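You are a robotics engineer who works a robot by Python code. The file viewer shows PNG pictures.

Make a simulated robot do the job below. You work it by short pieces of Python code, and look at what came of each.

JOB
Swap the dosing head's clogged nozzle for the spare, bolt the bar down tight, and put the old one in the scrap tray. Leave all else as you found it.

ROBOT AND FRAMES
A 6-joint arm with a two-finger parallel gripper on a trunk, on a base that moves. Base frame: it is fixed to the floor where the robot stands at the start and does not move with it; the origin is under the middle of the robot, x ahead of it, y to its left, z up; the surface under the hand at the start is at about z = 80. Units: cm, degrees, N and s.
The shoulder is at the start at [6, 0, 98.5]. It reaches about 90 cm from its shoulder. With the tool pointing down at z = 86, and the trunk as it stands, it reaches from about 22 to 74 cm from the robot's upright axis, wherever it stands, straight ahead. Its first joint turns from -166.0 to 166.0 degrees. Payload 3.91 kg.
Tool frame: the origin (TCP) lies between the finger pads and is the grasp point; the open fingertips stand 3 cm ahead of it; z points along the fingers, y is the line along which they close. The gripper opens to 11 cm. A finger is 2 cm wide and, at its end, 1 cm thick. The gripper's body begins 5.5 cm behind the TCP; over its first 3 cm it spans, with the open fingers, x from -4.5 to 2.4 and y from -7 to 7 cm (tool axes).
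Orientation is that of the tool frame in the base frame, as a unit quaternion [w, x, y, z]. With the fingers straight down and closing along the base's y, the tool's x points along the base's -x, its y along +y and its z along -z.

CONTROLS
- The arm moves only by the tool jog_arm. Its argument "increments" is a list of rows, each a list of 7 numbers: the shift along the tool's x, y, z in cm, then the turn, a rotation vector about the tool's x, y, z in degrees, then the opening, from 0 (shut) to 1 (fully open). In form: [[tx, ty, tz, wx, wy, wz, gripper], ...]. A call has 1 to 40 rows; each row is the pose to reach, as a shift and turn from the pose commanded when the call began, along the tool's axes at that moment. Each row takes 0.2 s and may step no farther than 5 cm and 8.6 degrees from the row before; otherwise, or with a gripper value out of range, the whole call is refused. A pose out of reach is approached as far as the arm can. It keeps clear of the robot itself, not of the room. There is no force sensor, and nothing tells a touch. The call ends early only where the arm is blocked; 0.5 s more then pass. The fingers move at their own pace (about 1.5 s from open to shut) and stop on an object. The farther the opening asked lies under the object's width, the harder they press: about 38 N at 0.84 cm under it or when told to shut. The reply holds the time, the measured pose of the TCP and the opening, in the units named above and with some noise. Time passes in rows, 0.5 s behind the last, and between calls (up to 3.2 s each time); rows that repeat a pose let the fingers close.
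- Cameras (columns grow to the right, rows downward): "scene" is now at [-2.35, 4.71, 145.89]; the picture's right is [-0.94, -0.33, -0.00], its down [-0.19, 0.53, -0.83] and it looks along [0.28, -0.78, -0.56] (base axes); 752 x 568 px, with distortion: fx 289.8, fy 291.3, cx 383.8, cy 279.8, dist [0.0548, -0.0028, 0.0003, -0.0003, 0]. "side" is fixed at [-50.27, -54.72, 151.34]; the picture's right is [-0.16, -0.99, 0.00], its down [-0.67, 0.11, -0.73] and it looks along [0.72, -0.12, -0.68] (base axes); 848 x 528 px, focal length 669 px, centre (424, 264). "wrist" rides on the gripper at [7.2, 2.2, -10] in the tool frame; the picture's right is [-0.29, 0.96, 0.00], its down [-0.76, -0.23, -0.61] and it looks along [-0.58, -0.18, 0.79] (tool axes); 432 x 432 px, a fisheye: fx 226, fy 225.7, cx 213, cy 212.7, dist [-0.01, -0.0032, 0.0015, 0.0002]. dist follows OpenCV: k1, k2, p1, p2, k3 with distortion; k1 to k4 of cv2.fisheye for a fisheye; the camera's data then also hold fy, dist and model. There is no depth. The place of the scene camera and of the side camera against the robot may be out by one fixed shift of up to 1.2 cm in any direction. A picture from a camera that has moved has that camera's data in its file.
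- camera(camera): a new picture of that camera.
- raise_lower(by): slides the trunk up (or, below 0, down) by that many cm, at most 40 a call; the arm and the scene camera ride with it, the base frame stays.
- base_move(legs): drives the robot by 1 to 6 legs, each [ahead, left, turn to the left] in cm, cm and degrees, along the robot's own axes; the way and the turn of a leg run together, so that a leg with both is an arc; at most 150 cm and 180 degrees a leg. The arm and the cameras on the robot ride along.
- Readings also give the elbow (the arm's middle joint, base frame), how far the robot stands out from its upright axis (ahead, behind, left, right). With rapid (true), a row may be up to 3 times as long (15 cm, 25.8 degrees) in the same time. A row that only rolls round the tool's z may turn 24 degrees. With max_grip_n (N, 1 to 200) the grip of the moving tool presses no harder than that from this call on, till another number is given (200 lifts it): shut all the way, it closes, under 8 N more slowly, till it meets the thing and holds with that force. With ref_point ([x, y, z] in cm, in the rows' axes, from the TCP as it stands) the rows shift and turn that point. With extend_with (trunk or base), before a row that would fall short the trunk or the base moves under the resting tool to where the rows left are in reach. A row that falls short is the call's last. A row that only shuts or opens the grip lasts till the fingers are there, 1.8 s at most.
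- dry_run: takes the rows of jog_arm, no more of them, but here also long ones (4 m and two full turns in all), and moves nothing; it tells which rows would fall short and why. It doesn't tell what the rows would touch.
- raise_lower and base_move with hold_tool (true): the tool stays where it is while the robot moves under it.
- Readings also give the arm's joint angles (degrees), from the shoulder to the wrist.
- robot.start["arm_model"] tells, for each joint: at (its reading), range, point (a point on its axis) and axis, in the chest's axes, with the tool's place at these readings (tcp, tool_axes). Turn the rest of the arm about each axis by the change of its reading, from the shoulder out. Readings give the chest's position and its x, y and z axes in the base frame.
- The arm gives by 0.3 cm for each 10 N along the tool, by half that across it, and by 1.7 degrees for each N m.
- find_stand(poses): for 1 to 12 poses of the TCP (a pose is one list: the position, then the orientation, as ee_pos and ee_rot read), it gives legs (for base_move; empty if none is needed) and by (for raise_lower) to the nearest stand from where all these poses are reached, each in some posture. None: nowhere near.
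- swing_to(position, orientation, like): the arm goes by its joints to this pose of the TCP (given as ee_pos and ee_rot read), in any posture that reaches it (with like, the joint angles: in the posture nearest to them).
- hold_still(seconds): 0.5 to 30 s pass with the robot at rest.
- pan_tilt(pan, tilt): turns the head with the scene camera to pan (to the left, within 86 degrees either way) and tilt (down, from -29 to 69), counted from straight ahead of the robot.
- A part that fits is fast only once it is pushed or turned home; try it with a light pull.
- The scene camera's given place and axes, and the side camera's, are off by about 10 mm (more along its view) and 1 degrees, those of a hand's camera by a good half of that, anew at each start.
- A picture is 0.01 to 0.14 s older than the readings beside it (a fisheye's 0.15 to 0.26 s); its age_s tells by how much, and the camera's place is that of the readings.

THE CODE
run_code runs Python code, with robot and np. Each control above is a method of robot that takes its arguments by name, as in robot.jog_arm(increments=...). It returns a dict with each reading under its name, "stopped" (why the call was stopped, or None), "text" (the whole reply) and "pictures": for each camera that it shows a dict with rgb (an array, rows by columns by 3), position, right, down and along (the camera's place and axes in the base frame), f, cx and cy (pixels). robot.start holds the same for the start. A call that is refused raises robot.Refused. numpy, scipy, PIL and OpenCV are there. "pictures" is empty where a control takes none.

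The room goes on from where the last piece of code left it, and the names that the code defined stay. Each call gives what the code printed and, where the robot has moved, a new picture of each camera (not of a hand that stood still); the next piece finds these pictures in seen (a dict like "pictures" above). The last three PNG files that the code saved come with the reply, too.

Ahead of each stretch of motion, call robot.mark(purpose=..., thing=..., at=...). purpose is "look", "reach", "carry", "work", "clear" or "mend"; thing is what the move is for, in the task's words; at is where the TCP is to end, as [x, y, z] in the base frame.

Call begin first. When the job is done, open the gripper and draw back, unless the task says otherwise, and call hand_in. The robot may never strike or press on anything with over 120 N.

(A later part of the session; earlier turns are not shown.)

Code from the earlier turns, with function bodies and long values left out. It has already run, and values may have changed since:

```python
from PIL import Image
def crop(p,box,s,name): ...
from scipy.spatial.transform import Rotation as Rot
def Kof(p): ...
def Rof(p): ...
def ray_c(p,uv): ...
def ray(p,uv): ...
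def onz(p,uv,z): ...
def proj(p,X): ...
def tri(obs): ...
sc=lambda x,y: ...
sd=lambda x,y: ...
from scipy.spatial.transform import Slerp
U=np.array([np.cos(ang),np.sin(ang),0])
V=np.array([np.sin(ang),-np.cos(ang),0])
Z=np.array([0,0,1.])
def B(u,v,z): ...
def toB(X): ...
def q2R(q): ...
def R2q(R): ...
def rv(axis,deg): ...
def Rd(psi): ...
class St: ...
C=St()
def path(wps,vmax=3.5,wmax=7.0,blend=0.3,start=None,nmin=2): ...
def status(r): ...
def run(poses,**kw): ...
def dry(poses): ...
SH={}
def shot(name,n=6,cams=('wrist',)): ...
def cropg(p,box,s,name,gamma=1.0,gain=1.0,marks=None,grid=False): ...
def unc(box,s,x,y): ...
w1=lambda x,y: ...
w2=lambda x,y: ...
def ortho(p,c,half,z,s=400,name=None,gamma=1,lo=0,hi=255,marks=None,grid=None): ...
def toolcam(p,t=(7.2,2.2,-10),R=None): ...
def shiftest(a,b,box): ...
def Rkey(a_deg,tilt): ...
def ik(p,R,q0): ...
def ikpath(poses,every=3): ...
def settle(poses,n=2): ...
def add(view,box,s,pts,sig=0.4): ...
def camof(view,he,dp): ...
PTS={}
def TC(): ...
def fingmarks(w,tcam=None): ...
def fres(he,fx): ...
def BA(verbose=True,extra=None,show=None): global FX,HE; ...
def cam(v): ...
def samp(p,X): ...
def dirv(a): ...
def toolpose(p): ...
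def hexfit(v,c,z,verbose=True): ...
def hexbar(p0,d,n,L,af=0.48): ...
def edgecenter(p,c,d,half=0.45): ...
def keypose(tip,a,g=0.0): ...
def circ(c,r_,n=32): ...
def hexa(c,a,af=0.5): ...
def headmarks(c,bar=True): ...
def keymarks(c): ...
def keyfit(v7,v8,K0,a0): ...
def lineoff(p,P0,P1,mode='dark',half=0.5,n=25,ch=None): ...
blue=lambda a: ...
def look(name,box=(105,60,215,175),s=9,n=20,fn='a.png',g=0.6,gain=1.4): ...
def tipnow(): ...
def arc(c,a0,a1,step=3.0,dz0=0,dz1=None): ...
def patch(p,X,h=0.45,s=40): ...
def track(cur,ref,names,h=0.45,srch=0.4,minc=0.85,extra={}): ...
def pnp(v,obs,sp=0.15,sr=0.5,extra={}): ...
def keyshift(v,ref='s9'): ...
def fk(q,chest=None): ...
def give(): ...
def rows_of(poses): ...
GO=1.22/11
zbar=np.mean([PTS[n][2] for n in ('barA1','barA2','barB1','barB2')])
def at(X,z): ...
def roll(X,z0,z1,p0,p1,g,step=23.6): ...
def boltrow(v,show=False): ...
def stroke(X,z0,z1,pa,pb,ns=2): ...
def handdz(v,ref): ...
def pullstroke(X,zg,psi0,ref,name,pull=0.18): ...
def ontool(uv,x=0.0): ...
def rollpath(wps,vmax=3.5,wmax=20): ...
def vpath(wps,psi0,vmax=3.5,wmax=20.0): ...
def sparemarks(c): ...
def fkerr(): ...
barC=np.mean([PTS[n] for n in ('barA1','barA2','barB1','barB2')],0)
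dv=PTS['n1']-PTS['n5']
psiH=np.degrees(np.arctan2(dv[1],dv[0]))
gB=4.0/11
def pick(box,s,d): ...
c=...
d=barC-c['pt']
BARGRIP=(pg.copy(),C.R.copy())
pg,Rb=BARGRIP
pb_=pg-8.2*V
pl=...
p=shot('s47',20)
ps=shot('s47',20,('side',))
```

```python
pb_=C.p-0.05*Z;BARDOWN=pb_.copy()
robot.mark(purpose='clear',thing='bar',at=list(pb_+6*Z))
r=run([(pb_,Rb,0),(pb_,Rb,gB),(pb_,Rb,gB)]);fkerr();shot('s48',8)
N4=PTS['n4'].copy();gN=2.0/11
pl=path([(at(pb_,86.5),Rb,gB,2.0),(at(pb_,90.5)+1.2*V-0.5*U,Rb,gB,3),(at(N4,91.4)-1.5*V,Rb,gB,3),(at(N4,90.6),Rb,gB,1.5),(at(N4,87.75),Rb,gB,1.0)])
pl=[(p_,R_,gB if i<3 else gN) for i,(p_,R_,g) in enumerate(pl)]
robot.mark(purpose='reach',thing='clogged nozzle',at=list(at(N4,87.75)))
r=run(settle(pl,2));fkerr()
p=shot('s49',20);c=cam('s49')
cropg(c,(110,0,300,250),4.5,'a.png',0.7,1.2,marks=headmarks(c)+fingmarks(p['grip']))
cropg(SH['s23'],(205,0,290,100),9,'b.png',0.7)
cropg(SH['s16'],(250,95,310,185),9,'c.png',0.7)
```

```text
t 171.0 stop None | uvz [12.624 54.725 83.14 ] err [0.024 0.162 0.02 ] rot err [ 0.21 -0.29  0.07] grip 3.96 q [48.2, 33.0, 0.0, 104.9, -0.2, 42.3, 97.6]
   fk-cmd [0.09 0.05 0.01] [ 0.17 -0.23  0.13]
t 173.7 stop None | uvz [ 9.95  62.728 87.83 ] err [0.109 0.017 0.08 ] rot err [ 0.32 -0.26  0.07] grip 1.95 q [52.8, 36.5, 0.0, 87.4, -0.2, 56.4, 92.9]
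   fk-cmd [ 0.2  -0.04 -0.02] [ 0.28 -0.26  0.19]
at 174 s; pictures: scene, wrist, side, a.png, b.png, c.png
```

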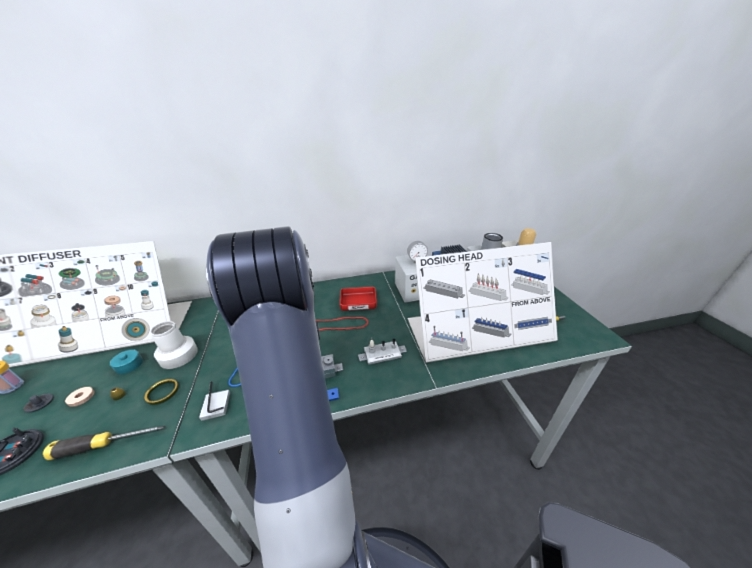

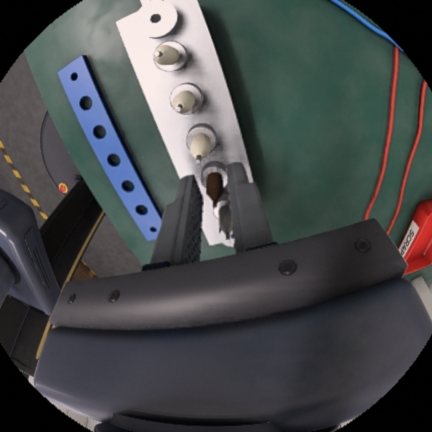

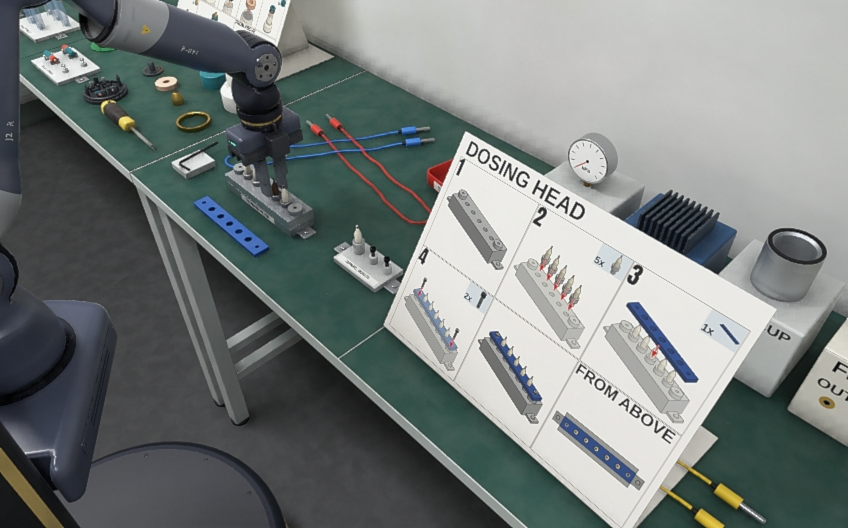

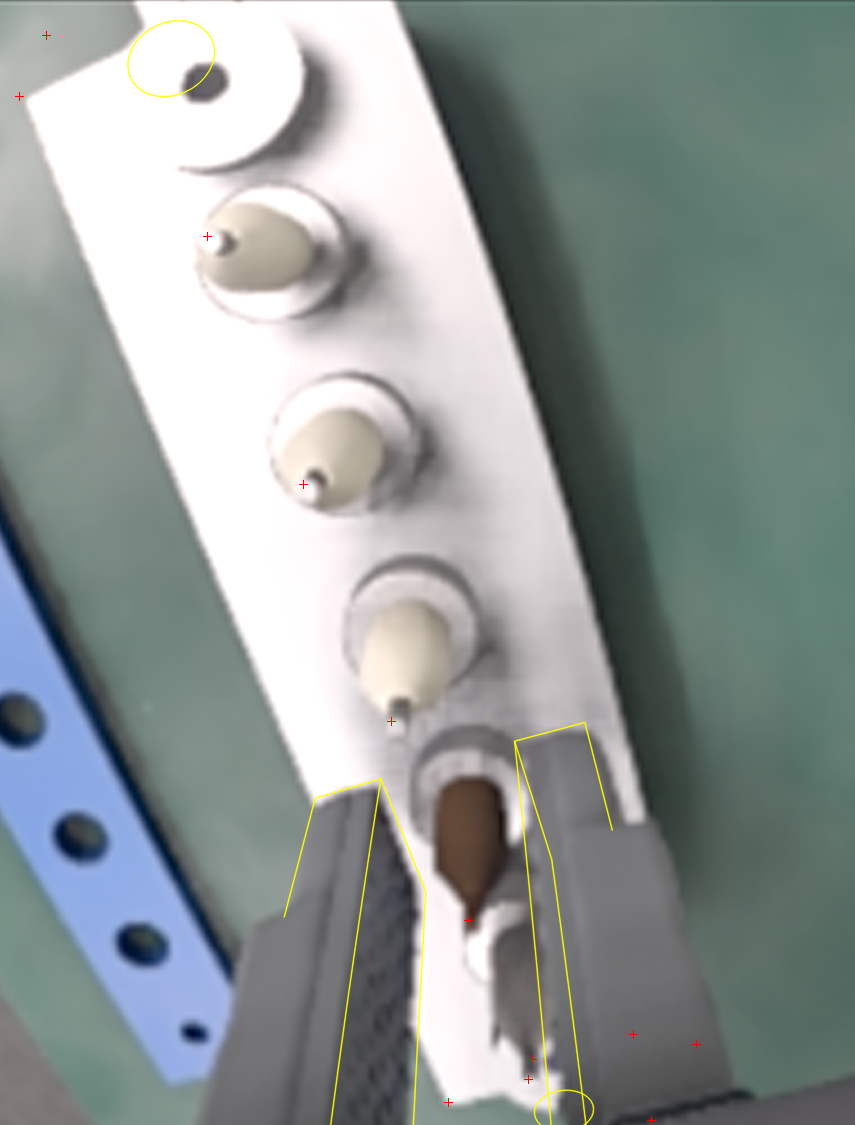

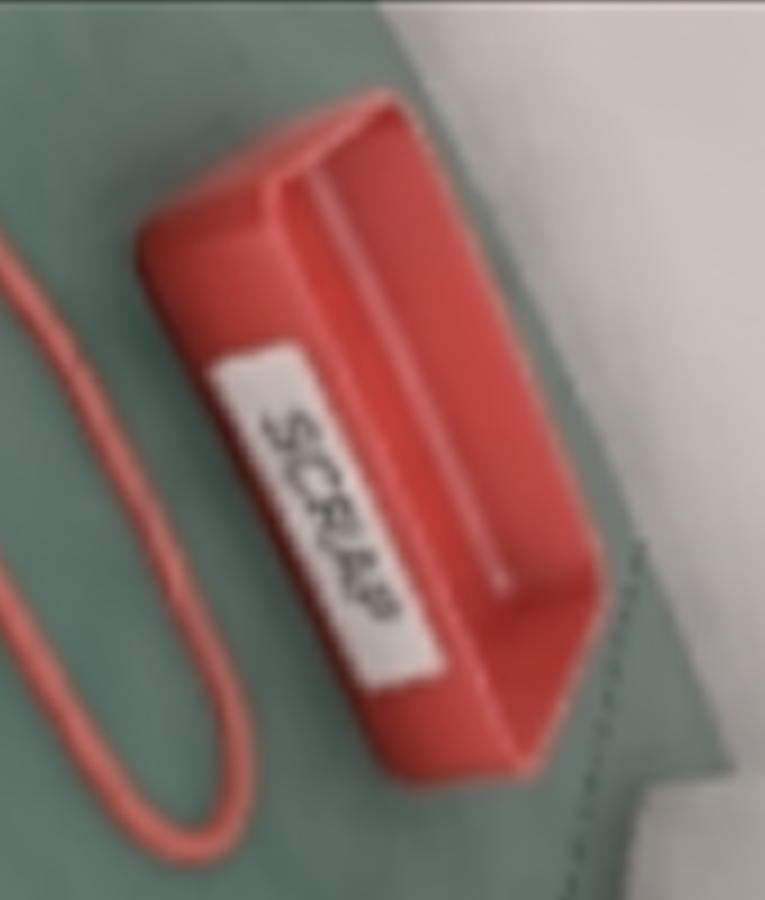

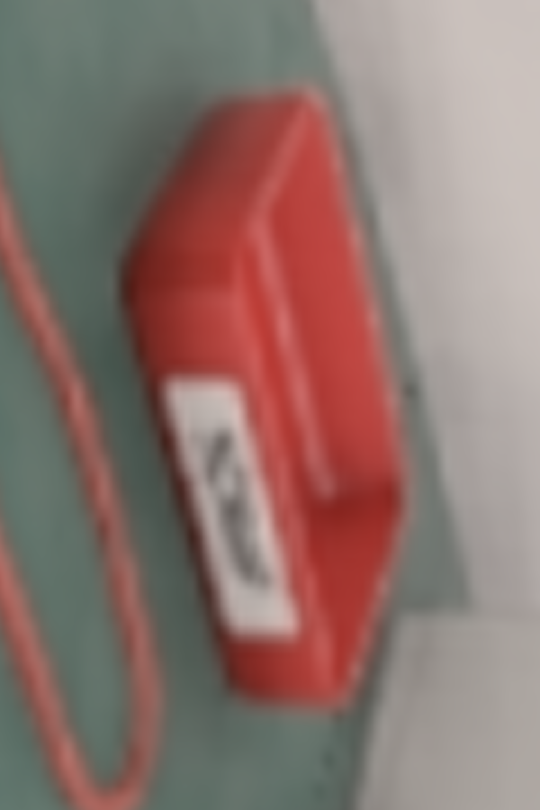

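```python
c=pnp('s49',pick((110,0),4.5,dict(bodA1=(26,99),n1=(212,242),n2=(312,490),n3=(398,728))),0.08,0.15)
for n,a,b in [('R near',(268,200),(240,250)),('R far',(390,92),(313,90)),('L far',(604,575),(406,490)),('L near',(527,775),(341,706))]:
    X,e=tri([(cam('s23'),unc((205,0),9,*a)),(cam('s16'),unc((250,95),9,*b))]);print(n,toB(X),e)
print('bossA hole',toB(tri([(c,unc((110,0),4.5,205,83)),(cam('s47'),unc((100,0),3.6,904,63))])[0]))
d=N4-c['pt'];pn=C.p+np.r_[d[:2],0]*0.7;print(toB(d))
r=run([(pn,Rb,gN),(pn,Rb,0),(pn,Rb,0),(pn,Rb,0)]);fkerr();NOZGRIP=pn.copy()
shot('s50',12)
robot.mark(purpose='carry',thing='clogged nozzle',at=list(B(-7,91,86)))
r=run(settle(path([(pn+0.7*Z,Rb,0,0.25)]),1));fkerr()
shot('s51',12)
Image.fromarray(np.hstack([cropg(SH[v],(170,115,260,250),6,None,0.7) for v in ('s50','s51')])).save('a.png')
```

```text
s49 n 4 rms 0.27 d [ 0.09 -0.05 -0.02] rot [0.08 0.09 0.02] []
R near [-0.865 86.294 83.285] [array([ 0.7, -0.3]), array([-0.5,  0.2])]
R far [-1.339 93.039 83.749] [array([ 0.2, -0.1]), array([-0.1,  0. ])]
L far [-12.122  90.799  84.082] [array([-0.2,  0.1]), array([ 0.2, -0. ])]
L near [-11.757  83.236  83.781] [array([-0.3,  0.1]), array([ 0.3, -0.1])]
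bossA hole [20.737 62.746 84.28 ]
[-0.091  0.049 -0.447]
t 175.5 stop None | uvz [ 9.748 62.881 87.88 ] err [-0.029  0.135  0.13 ] rot err [ 0.36 -0.01  0.21] grip 0.93 q [53.1, 36.5, 0.0, 87.2, -0.1, 56.6, 92.6]
   fk-cmd [0.06 0.01 0.07] [ 0.28 -0.17  0.13]
t 176.6 stop None | uvz [ 9.748 62.881 88.32 ] err [-0.029  0.135 -0.13 ] rot err [ 0.4  -0.12  0.21] grip 0.93 q [53.0, 36.0, 0.0, 86.8, -0.2, 57.6, 92.8]
   fk-cmd [ 0.11  0.03 -0.05] [ 0.38 -0.26  0.09]
at 177 s; pictures: scene, wrist, side, a.png
```

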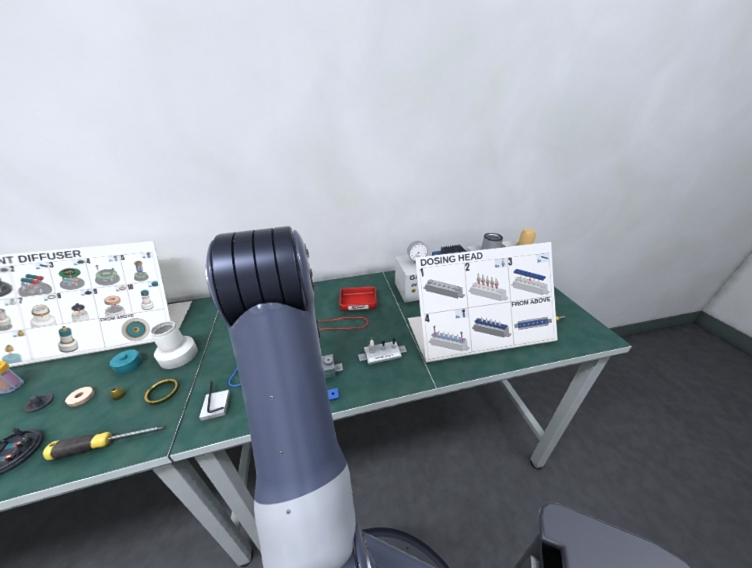

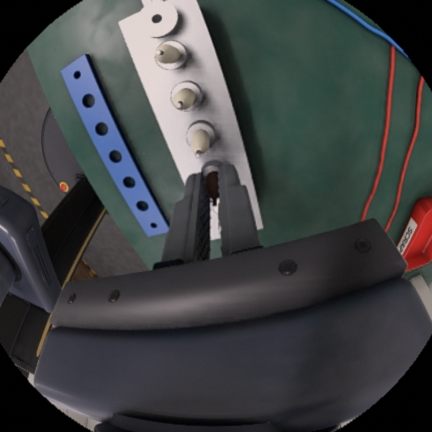

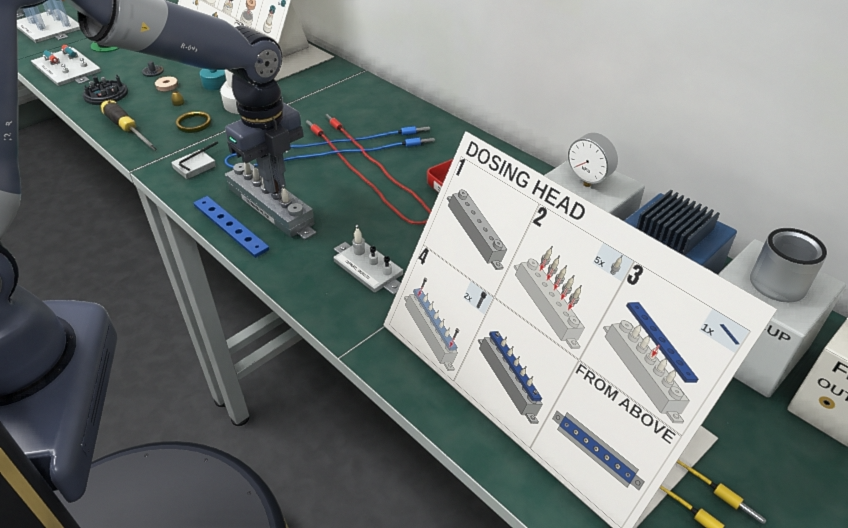

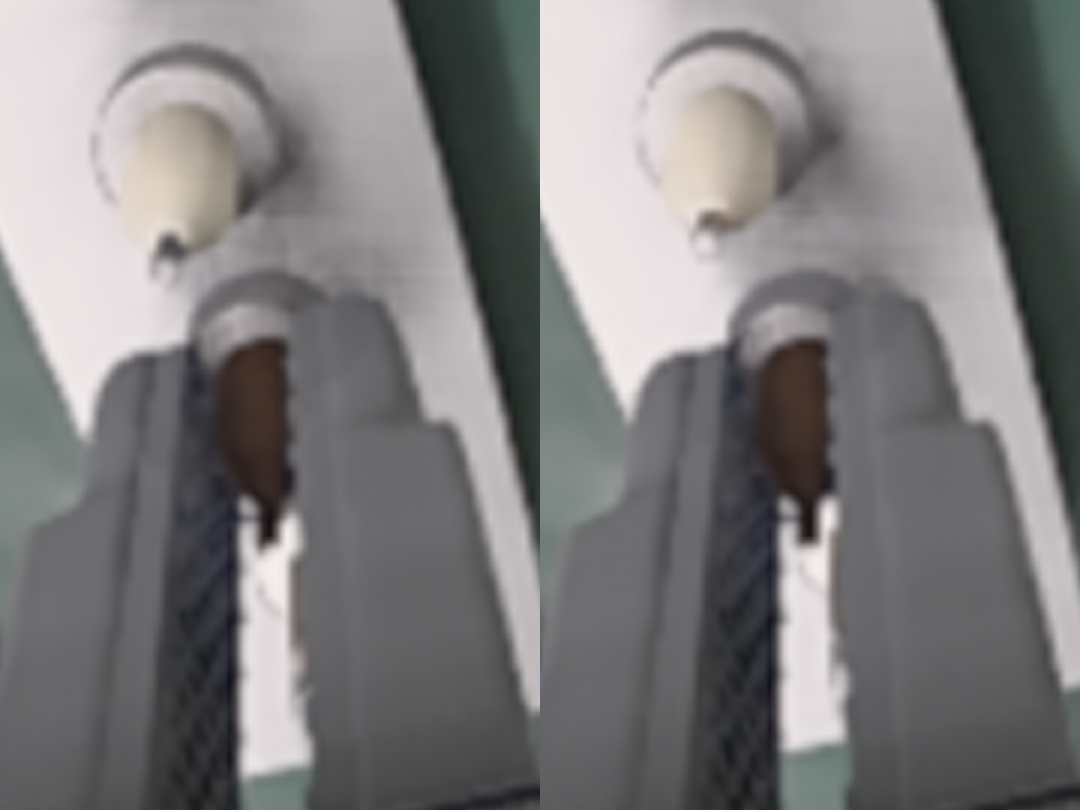

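```python
r=run(settle(path([(pn+2.0*Z,Rb,0,0.6),(pn+4.0*Z,Rb,0,1.2)]),2));fkerr()
p=shot('s52',20);ps=shot('s52',20,('side',));c=cam('s52')
cropg(c,(160,90,270,215),8,'a.png',0.7,1.0,marks=[proj(c,circ(at(N4,83.33),.3))])
cropg(ps,(240,145,310,215),14,'b.png',0.7)
```

```text
t 178.1 stop None | uvz [ 9.721 62.886 91.77 ] err [-0.057  0.14   0.02 ] rot err [ 0.25 -0.4   0.07] grip 0.93 q [53.0, 33.0, 0.0, 85.0, -0.2, 62.3, 92.7]
   fk-cmd [ 0.12  0.04 -0.1 ] [ 0.28 -0.27  0.17]
at 178 s; pictures: scene, wrist, side, a.png, b.png
```

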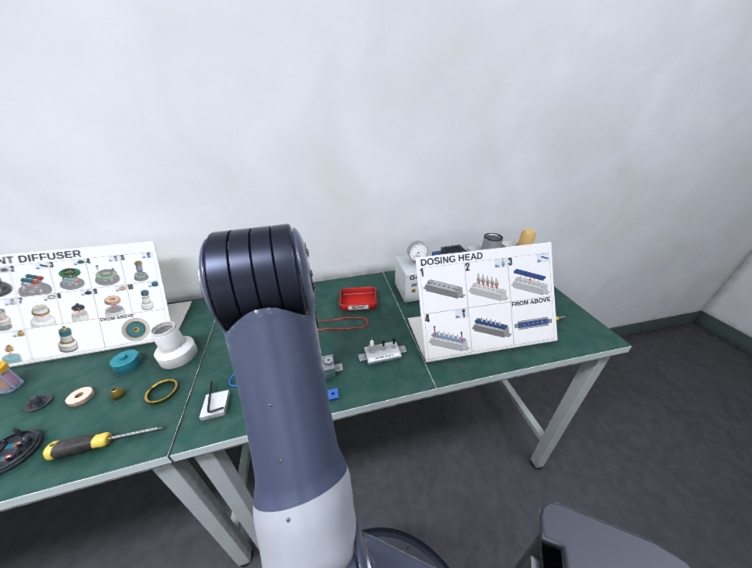

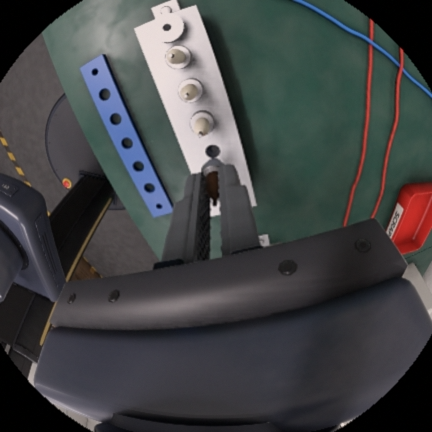

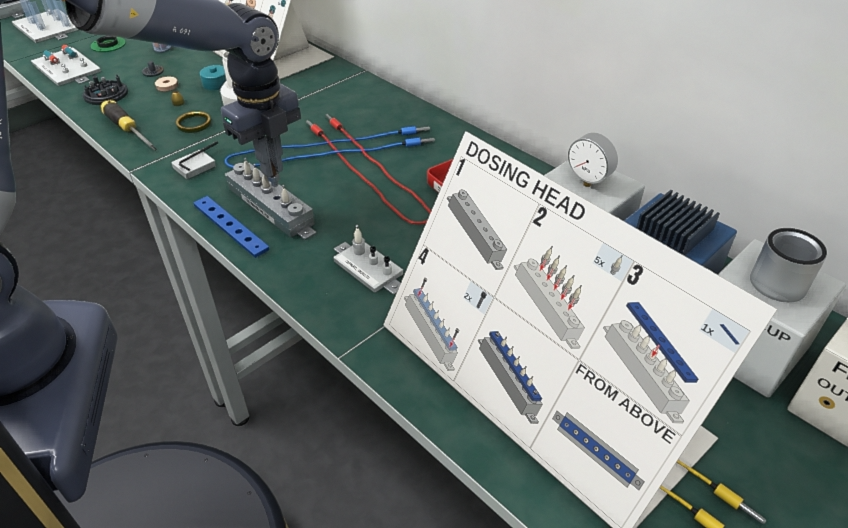

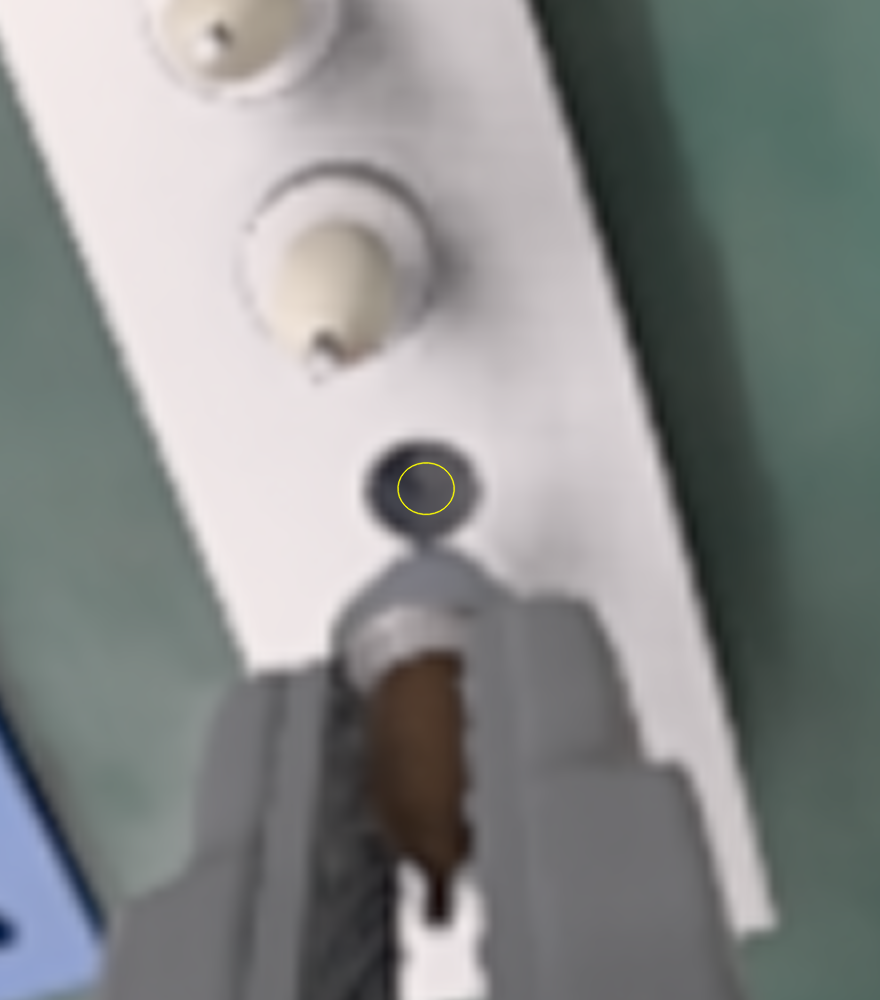

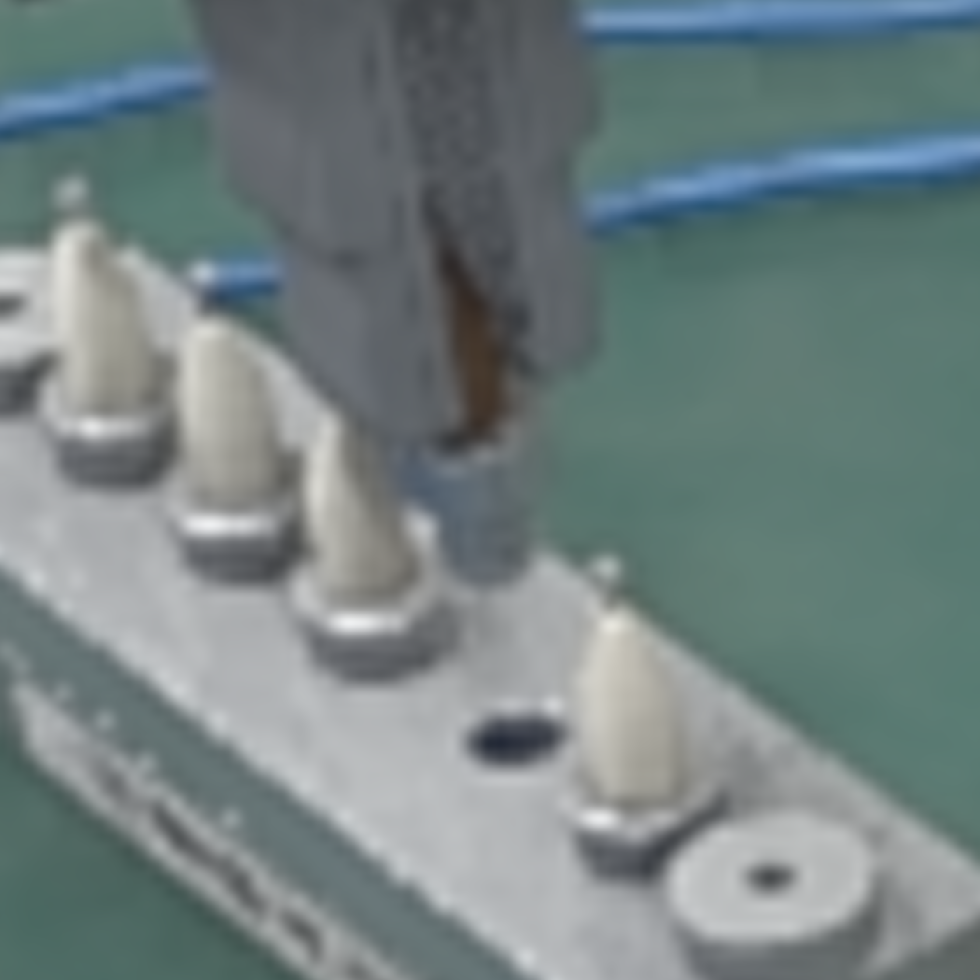

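```python
rad=dirv(103);Rt_=rv(np.cross(rad,Z),22)@Rd(psiH-13);print(toB(Rt_.T))
TRAY=B(-6.55,88.3,80.3)+0.8*rad
pt_=TRAY+0.35*Z-5.65*Rt_[:,2]
hov=pt_+4.6*Z
pl=path([(C.p+B(-3,7,0.8),Slerp([0,1],Rot.from_matrix([C.R,Rt_]))(0.25).as_matrix(),0),(hov,Rt_,0)],vmax=3.5)
Q=ikpath(pl+path([(pt_,Rt_,0)],start=(hov,Rt_,0)),4)
robot.mark(purpose='carry',thing='clogged nozzle',at=list(pt_))
r=run(settle(pl,1));fkerr()
p=shot('s53',10);c=cam('s53')
rim=[B(-0.865,86.294,83.7),B(-1.339,93.039,83.7),B(-12.122,90.799,83.7),B(-11.757,83.236,83.7)]
cropg(c,(90,40,350,280),4,'a.png',0.7,1.0,marks=[proj(c,rim+rim[:1]),proj(c,TRAY)[0]])
```

```text
[[ 0.973  0.229  0.002]
 [-0.213  0.902  0.375]
 [-0.084  0.365 -0.927]]
0 [ 9.1 64.2 91.9] [54. 34. 83. -0. 62. 92.] 0.0
4 [ 2.6 75.3 91.9] [61. 45. 65. -1. 59. 92.] 0.0
8 [-5.3 85.7 90.6] [66. 60. 41. -1. 58. 92.] 0.0
12 [-6.3 87.  85.9] [67. 65. 40. -1. 53. 92.] 0.0
min [54. 34. 38. -1. 53. 92.] max [67. 65. 83. -0. 62. 93.] maxstep [2. 4. 7. 0. 3. 0.]
t 181.2 stop None | uvz [-6.316 87.296 90.53 ] err [-0.062  0.279  0.041] rot err [-0.11  0.04  0.17] grip 0.93 q [66.7, 62.0, 0.0, 37.6, -0.7, 58.2, 92.1]
   fk-cmd [0.21 0.06 0.15] [-0.22 -0.13  0.23]
at 181 s; pictures: scene, wrist, side, a.png
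```

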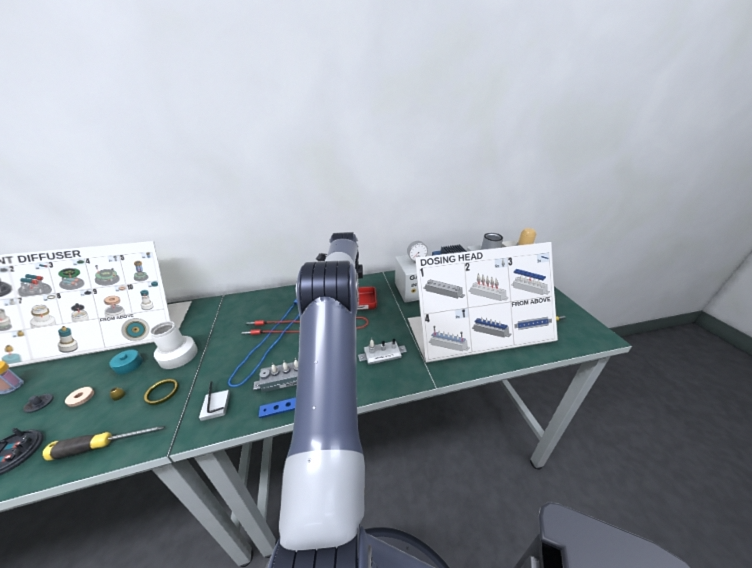

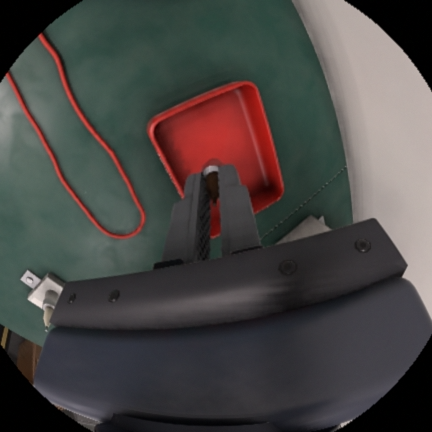

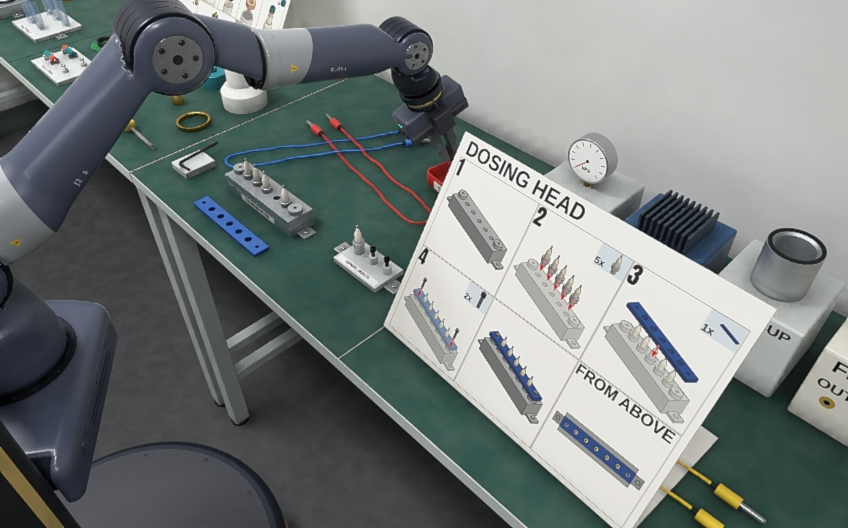

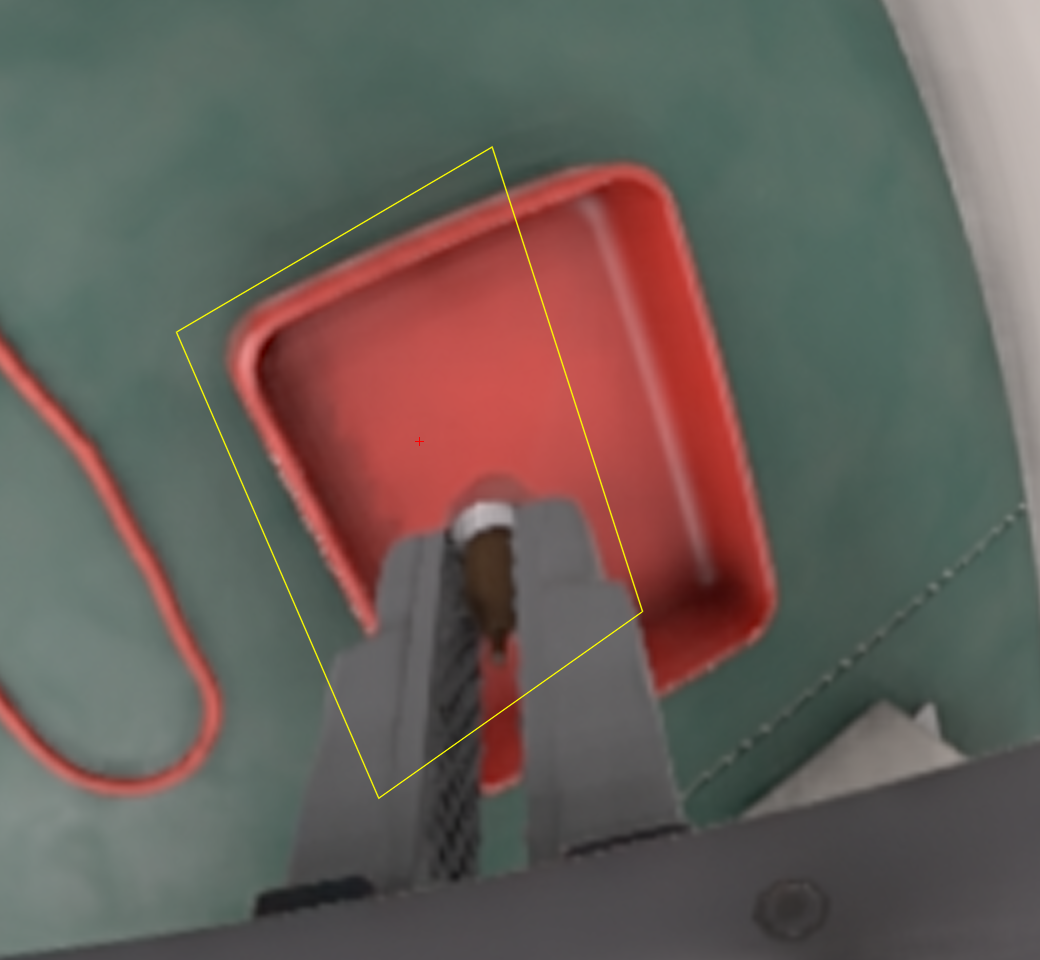

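```python
rim=[]
for n,a,b,c_ in [('R near',(268,200),(240,250),(238,338)),('R far',(390,92),(313,90),(650,175)),('L far',(604,575),(406,490),(772,615)),('L near',(527,775),(341,706),(470,795))]:
    X,e=tri([(cam('s23'),unc((205,0),9,*a)),(cam('s16'),unc((250,95),9,*b)),(c,unc((90,40),4,*c_))]);print(n,toB(X),e);rim.append(X)
TRAY=np.mean(rim,0);TRAY[2]=80.3;TRAY=TRAY+0.7*rad;print(toB(TRAY))
pt_=TRAY+0.3*Z-5.65*Rt_[:,2]
pl=path([(pt_-2.5*Rt_[:,2],Rt_,0,2),(pt_,Rt_,0,1.0)]);Q=ikpath(pl,0)
```

```text
R near [-1.477 87.167 82.944] [array([1.8, 1.5]), array([-0.6, -0. ]), array([-1.8, -3.6])]
R far [-3.031 96.166 82.813] [array([2.6, 3.7]), array([-0.2, -1.1]), array([-3.9, -6.5])]
L far [-14.589  93.856  83.241] [array([1.9, 2.9]), array([ 0.4, -1.4]), array([-3. , -3.7])]
L near [-13.398  84.872  83.184] [array([1.3, 2.2]), array([ 0.4, -1. ]), array([-1.8, -2.7])]
[-8.281 91.197 80.3  ]
min [67. 64. 30. -0. 58. 91.] max [68. 70. 36. -0. 58. 92.] maxstep [1. 3. 3. 0. 0. 1.]
at 181 s; pictures: none, as the robot has not moved
```

```python
robot.mark(purpose='carry',thing='clogged nozzle',at=list(pt_))
r=run(settle(pl,1));fkerr();shot('s54',6)
robot.mark(purpose='clear',thing='clogged nozzle',at=list(pt_+6*Z))
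gT=2.6/11
r=run([(pt_,Rt_,gT),(pt_,Rt_,gT)]+settle(path([(pt_-4.5*Rt_[:,2]+1.0*Z,Rt_,gT,1.5)],start=(pt_,Rt_,gT)),1))
shot('s55',6)
Image.fromarray(np.hstack([cropg(SH[v],(110,60,330,280),3,None,0.7) for v in ('s54','s55')])).save('a.png')
```

```text
t 182.7 stop None | uvz [-7.775 89.278 85.9  ] err [0.03  0.143 0.061] rot err [-0.11  0.04  0.17] grip 0.93 q [67.7, 69.7, 0.0, 30.6, -0.3, 57.5, 91.0]
   fk-cmd [ 0.18 -0.07  0.11] [-0.2  -0.15  0.19]
t 185.1 stop None | uvz [-7.486 87.498 90.99 ] err [-0.06   0.006 -0.021] rot err [-0.11  0.02  0.28] grip 2.65 q [67.7, 63.1, 0.0, 34.6, -0.2, 60.1, 91.0]
at 185 s; pictures: scene, wrist, side, a.png
```

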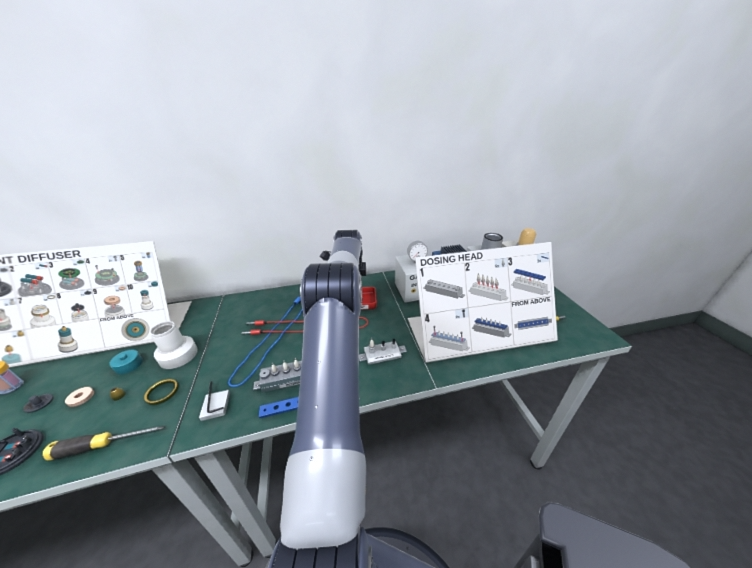

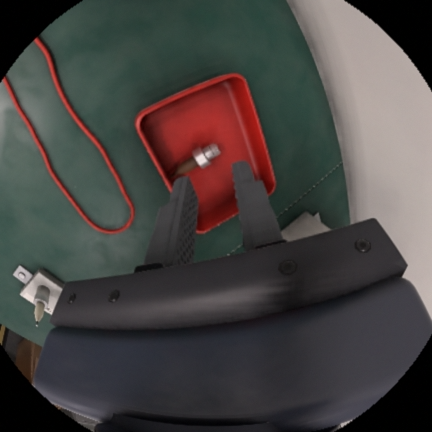

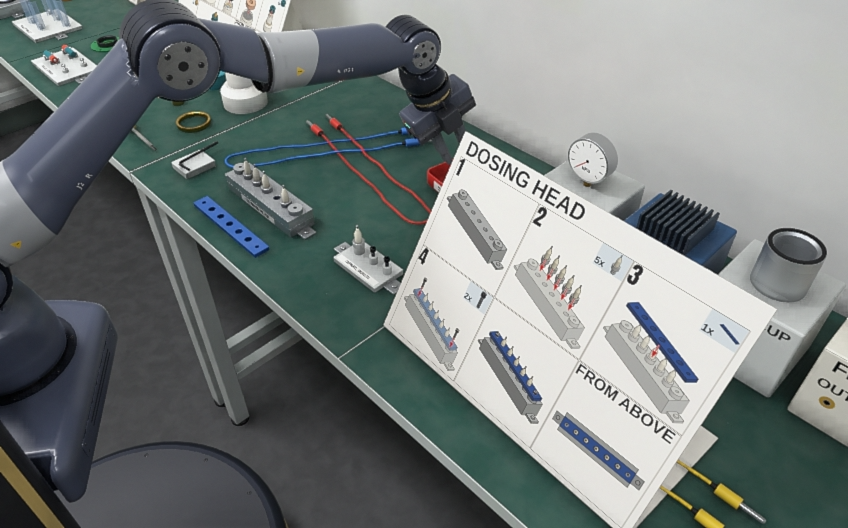

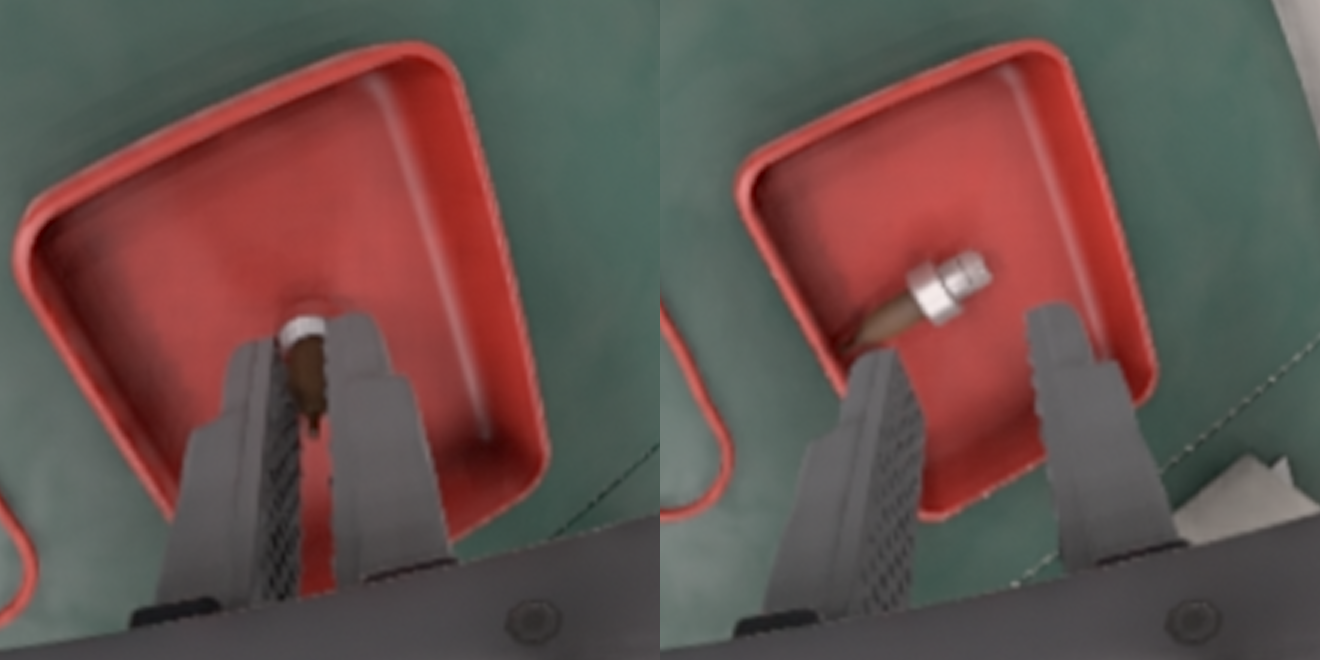

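```python
SP=PTS['spare'].copy();zs=SP[2]+(87.75-N4[2])
ps_=at(SP,zs)+B(-0.03,0.02,0)
pl=path([(at(ps_,91.2)+2*V,Rb,gN),(at(ps_,89.8),Rb,gN,1.5),(ps_,Rb,gN,1.0)])
pl=[(p_,R_,gN) for p_,R_,g in pl]
robot.mark(purpose='reach',thing='spare nozzle',at=list(ps_))
r=run(settle(pl,2));fkerr()
p=shot('s56',20);c=cam('s56')
cropg(c,(140,100,300,260),6,'a.png',0.7,1.0,marks=sparemarks(c)+fingmarks(p['grip']))
```

```text
t 188.0 stop None | uvz [-8.504 65.48  86.86 ] err [-0.144  0.029  0.134] rot err [ 0.07 -0.22 -0.04] grip 2.05 q [74.1, 44.0, 0.0, 76.0, -0.2, 60.0, 71.8]
   fk-cmd [ 0.09 -0.02  0.08] [ 0.04 -0.25 -0.02]
at 188 s; pictures: scene, wrist, side, a.png
```

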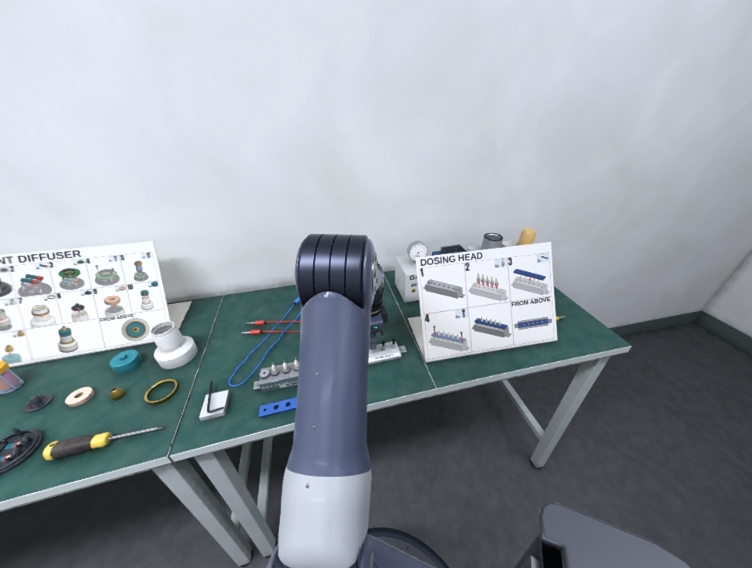

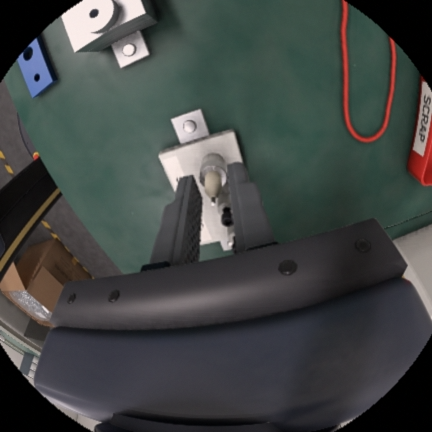

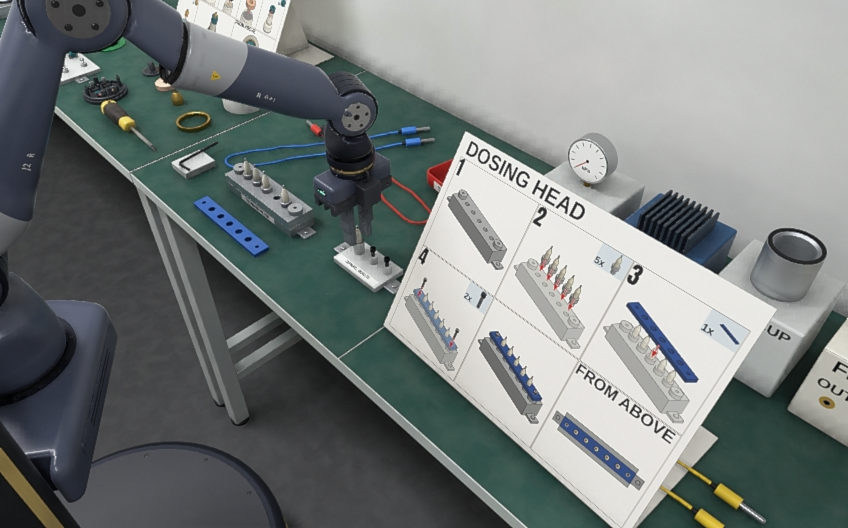

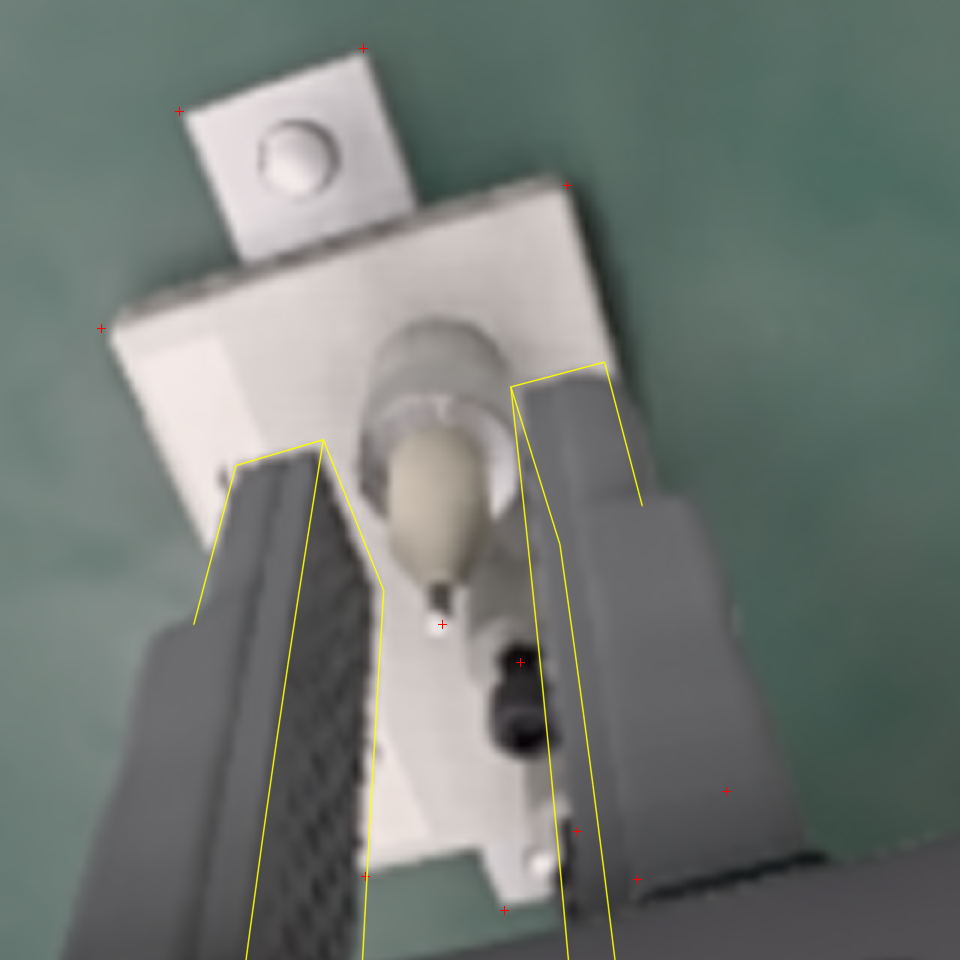

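```python
ps_=C.p-0.05*Z
r=run([(ps_,Rb,gN),(ps_,Rb,0),(ps_,Rb,0),(ps_,Rb,0)]);shot('s57',8)
hov=NOZGRIP+2.0*Z
pl=path([(ps_+1.8*Z,Rb,0,0.5),(at(ps_,92.0)+1.0*U,Rb,0,2),(at(NOZGRIP,93.9)-6*U,Rb,0,3),(at(NOZGRIP,93.9)-0.3*U,Rb,0,3),(at(NOZGRIP,92.5),Rb,0,1.5),(hov,Rb,0,1.0)])
robot.mark(purpose='carry',thing='spare nozzle',at=list(NOZGRIP))
r=run(settle(pl,2));fkerr()
p=shot('s58',20);ps=shot('s58',20,('side',));c=cam('s58')
Image.fromarray(np.hstack([cropg(SH[v],(175,100,255,215),7,None,0.7) for v in ('s52','s58')])).save('a.png')
cropg(ps,(240,145,310,215),14,'b.png',0.7)
```

```text
t 189.1 stop None | uvz [-8.363 65.504 86.8  ] err [-0.003  0.053  0.124] rot err [ 0.07 -0.22 -0.04] grip 0.94 q [74.0, 44.0, 0.0, 76.0, -0.2, 60.0, 71.9]
t 193.5 stop None | uvz [ 9.777 62.839 89.78 ] err [-0.001  0.093  0.03 ] rot err [ 0.07 -0.22 -0.04] grip 0.94 q [53.0, 34.6, 0.0, 86.3, -0.2, 59.2, 92.9]
   fk-cmd [0.12 0.04 0.  ] [ 0.08 -0.25 -0.02]
at 194 s; pictures: scene, wrist, side, a.png, b.png
```

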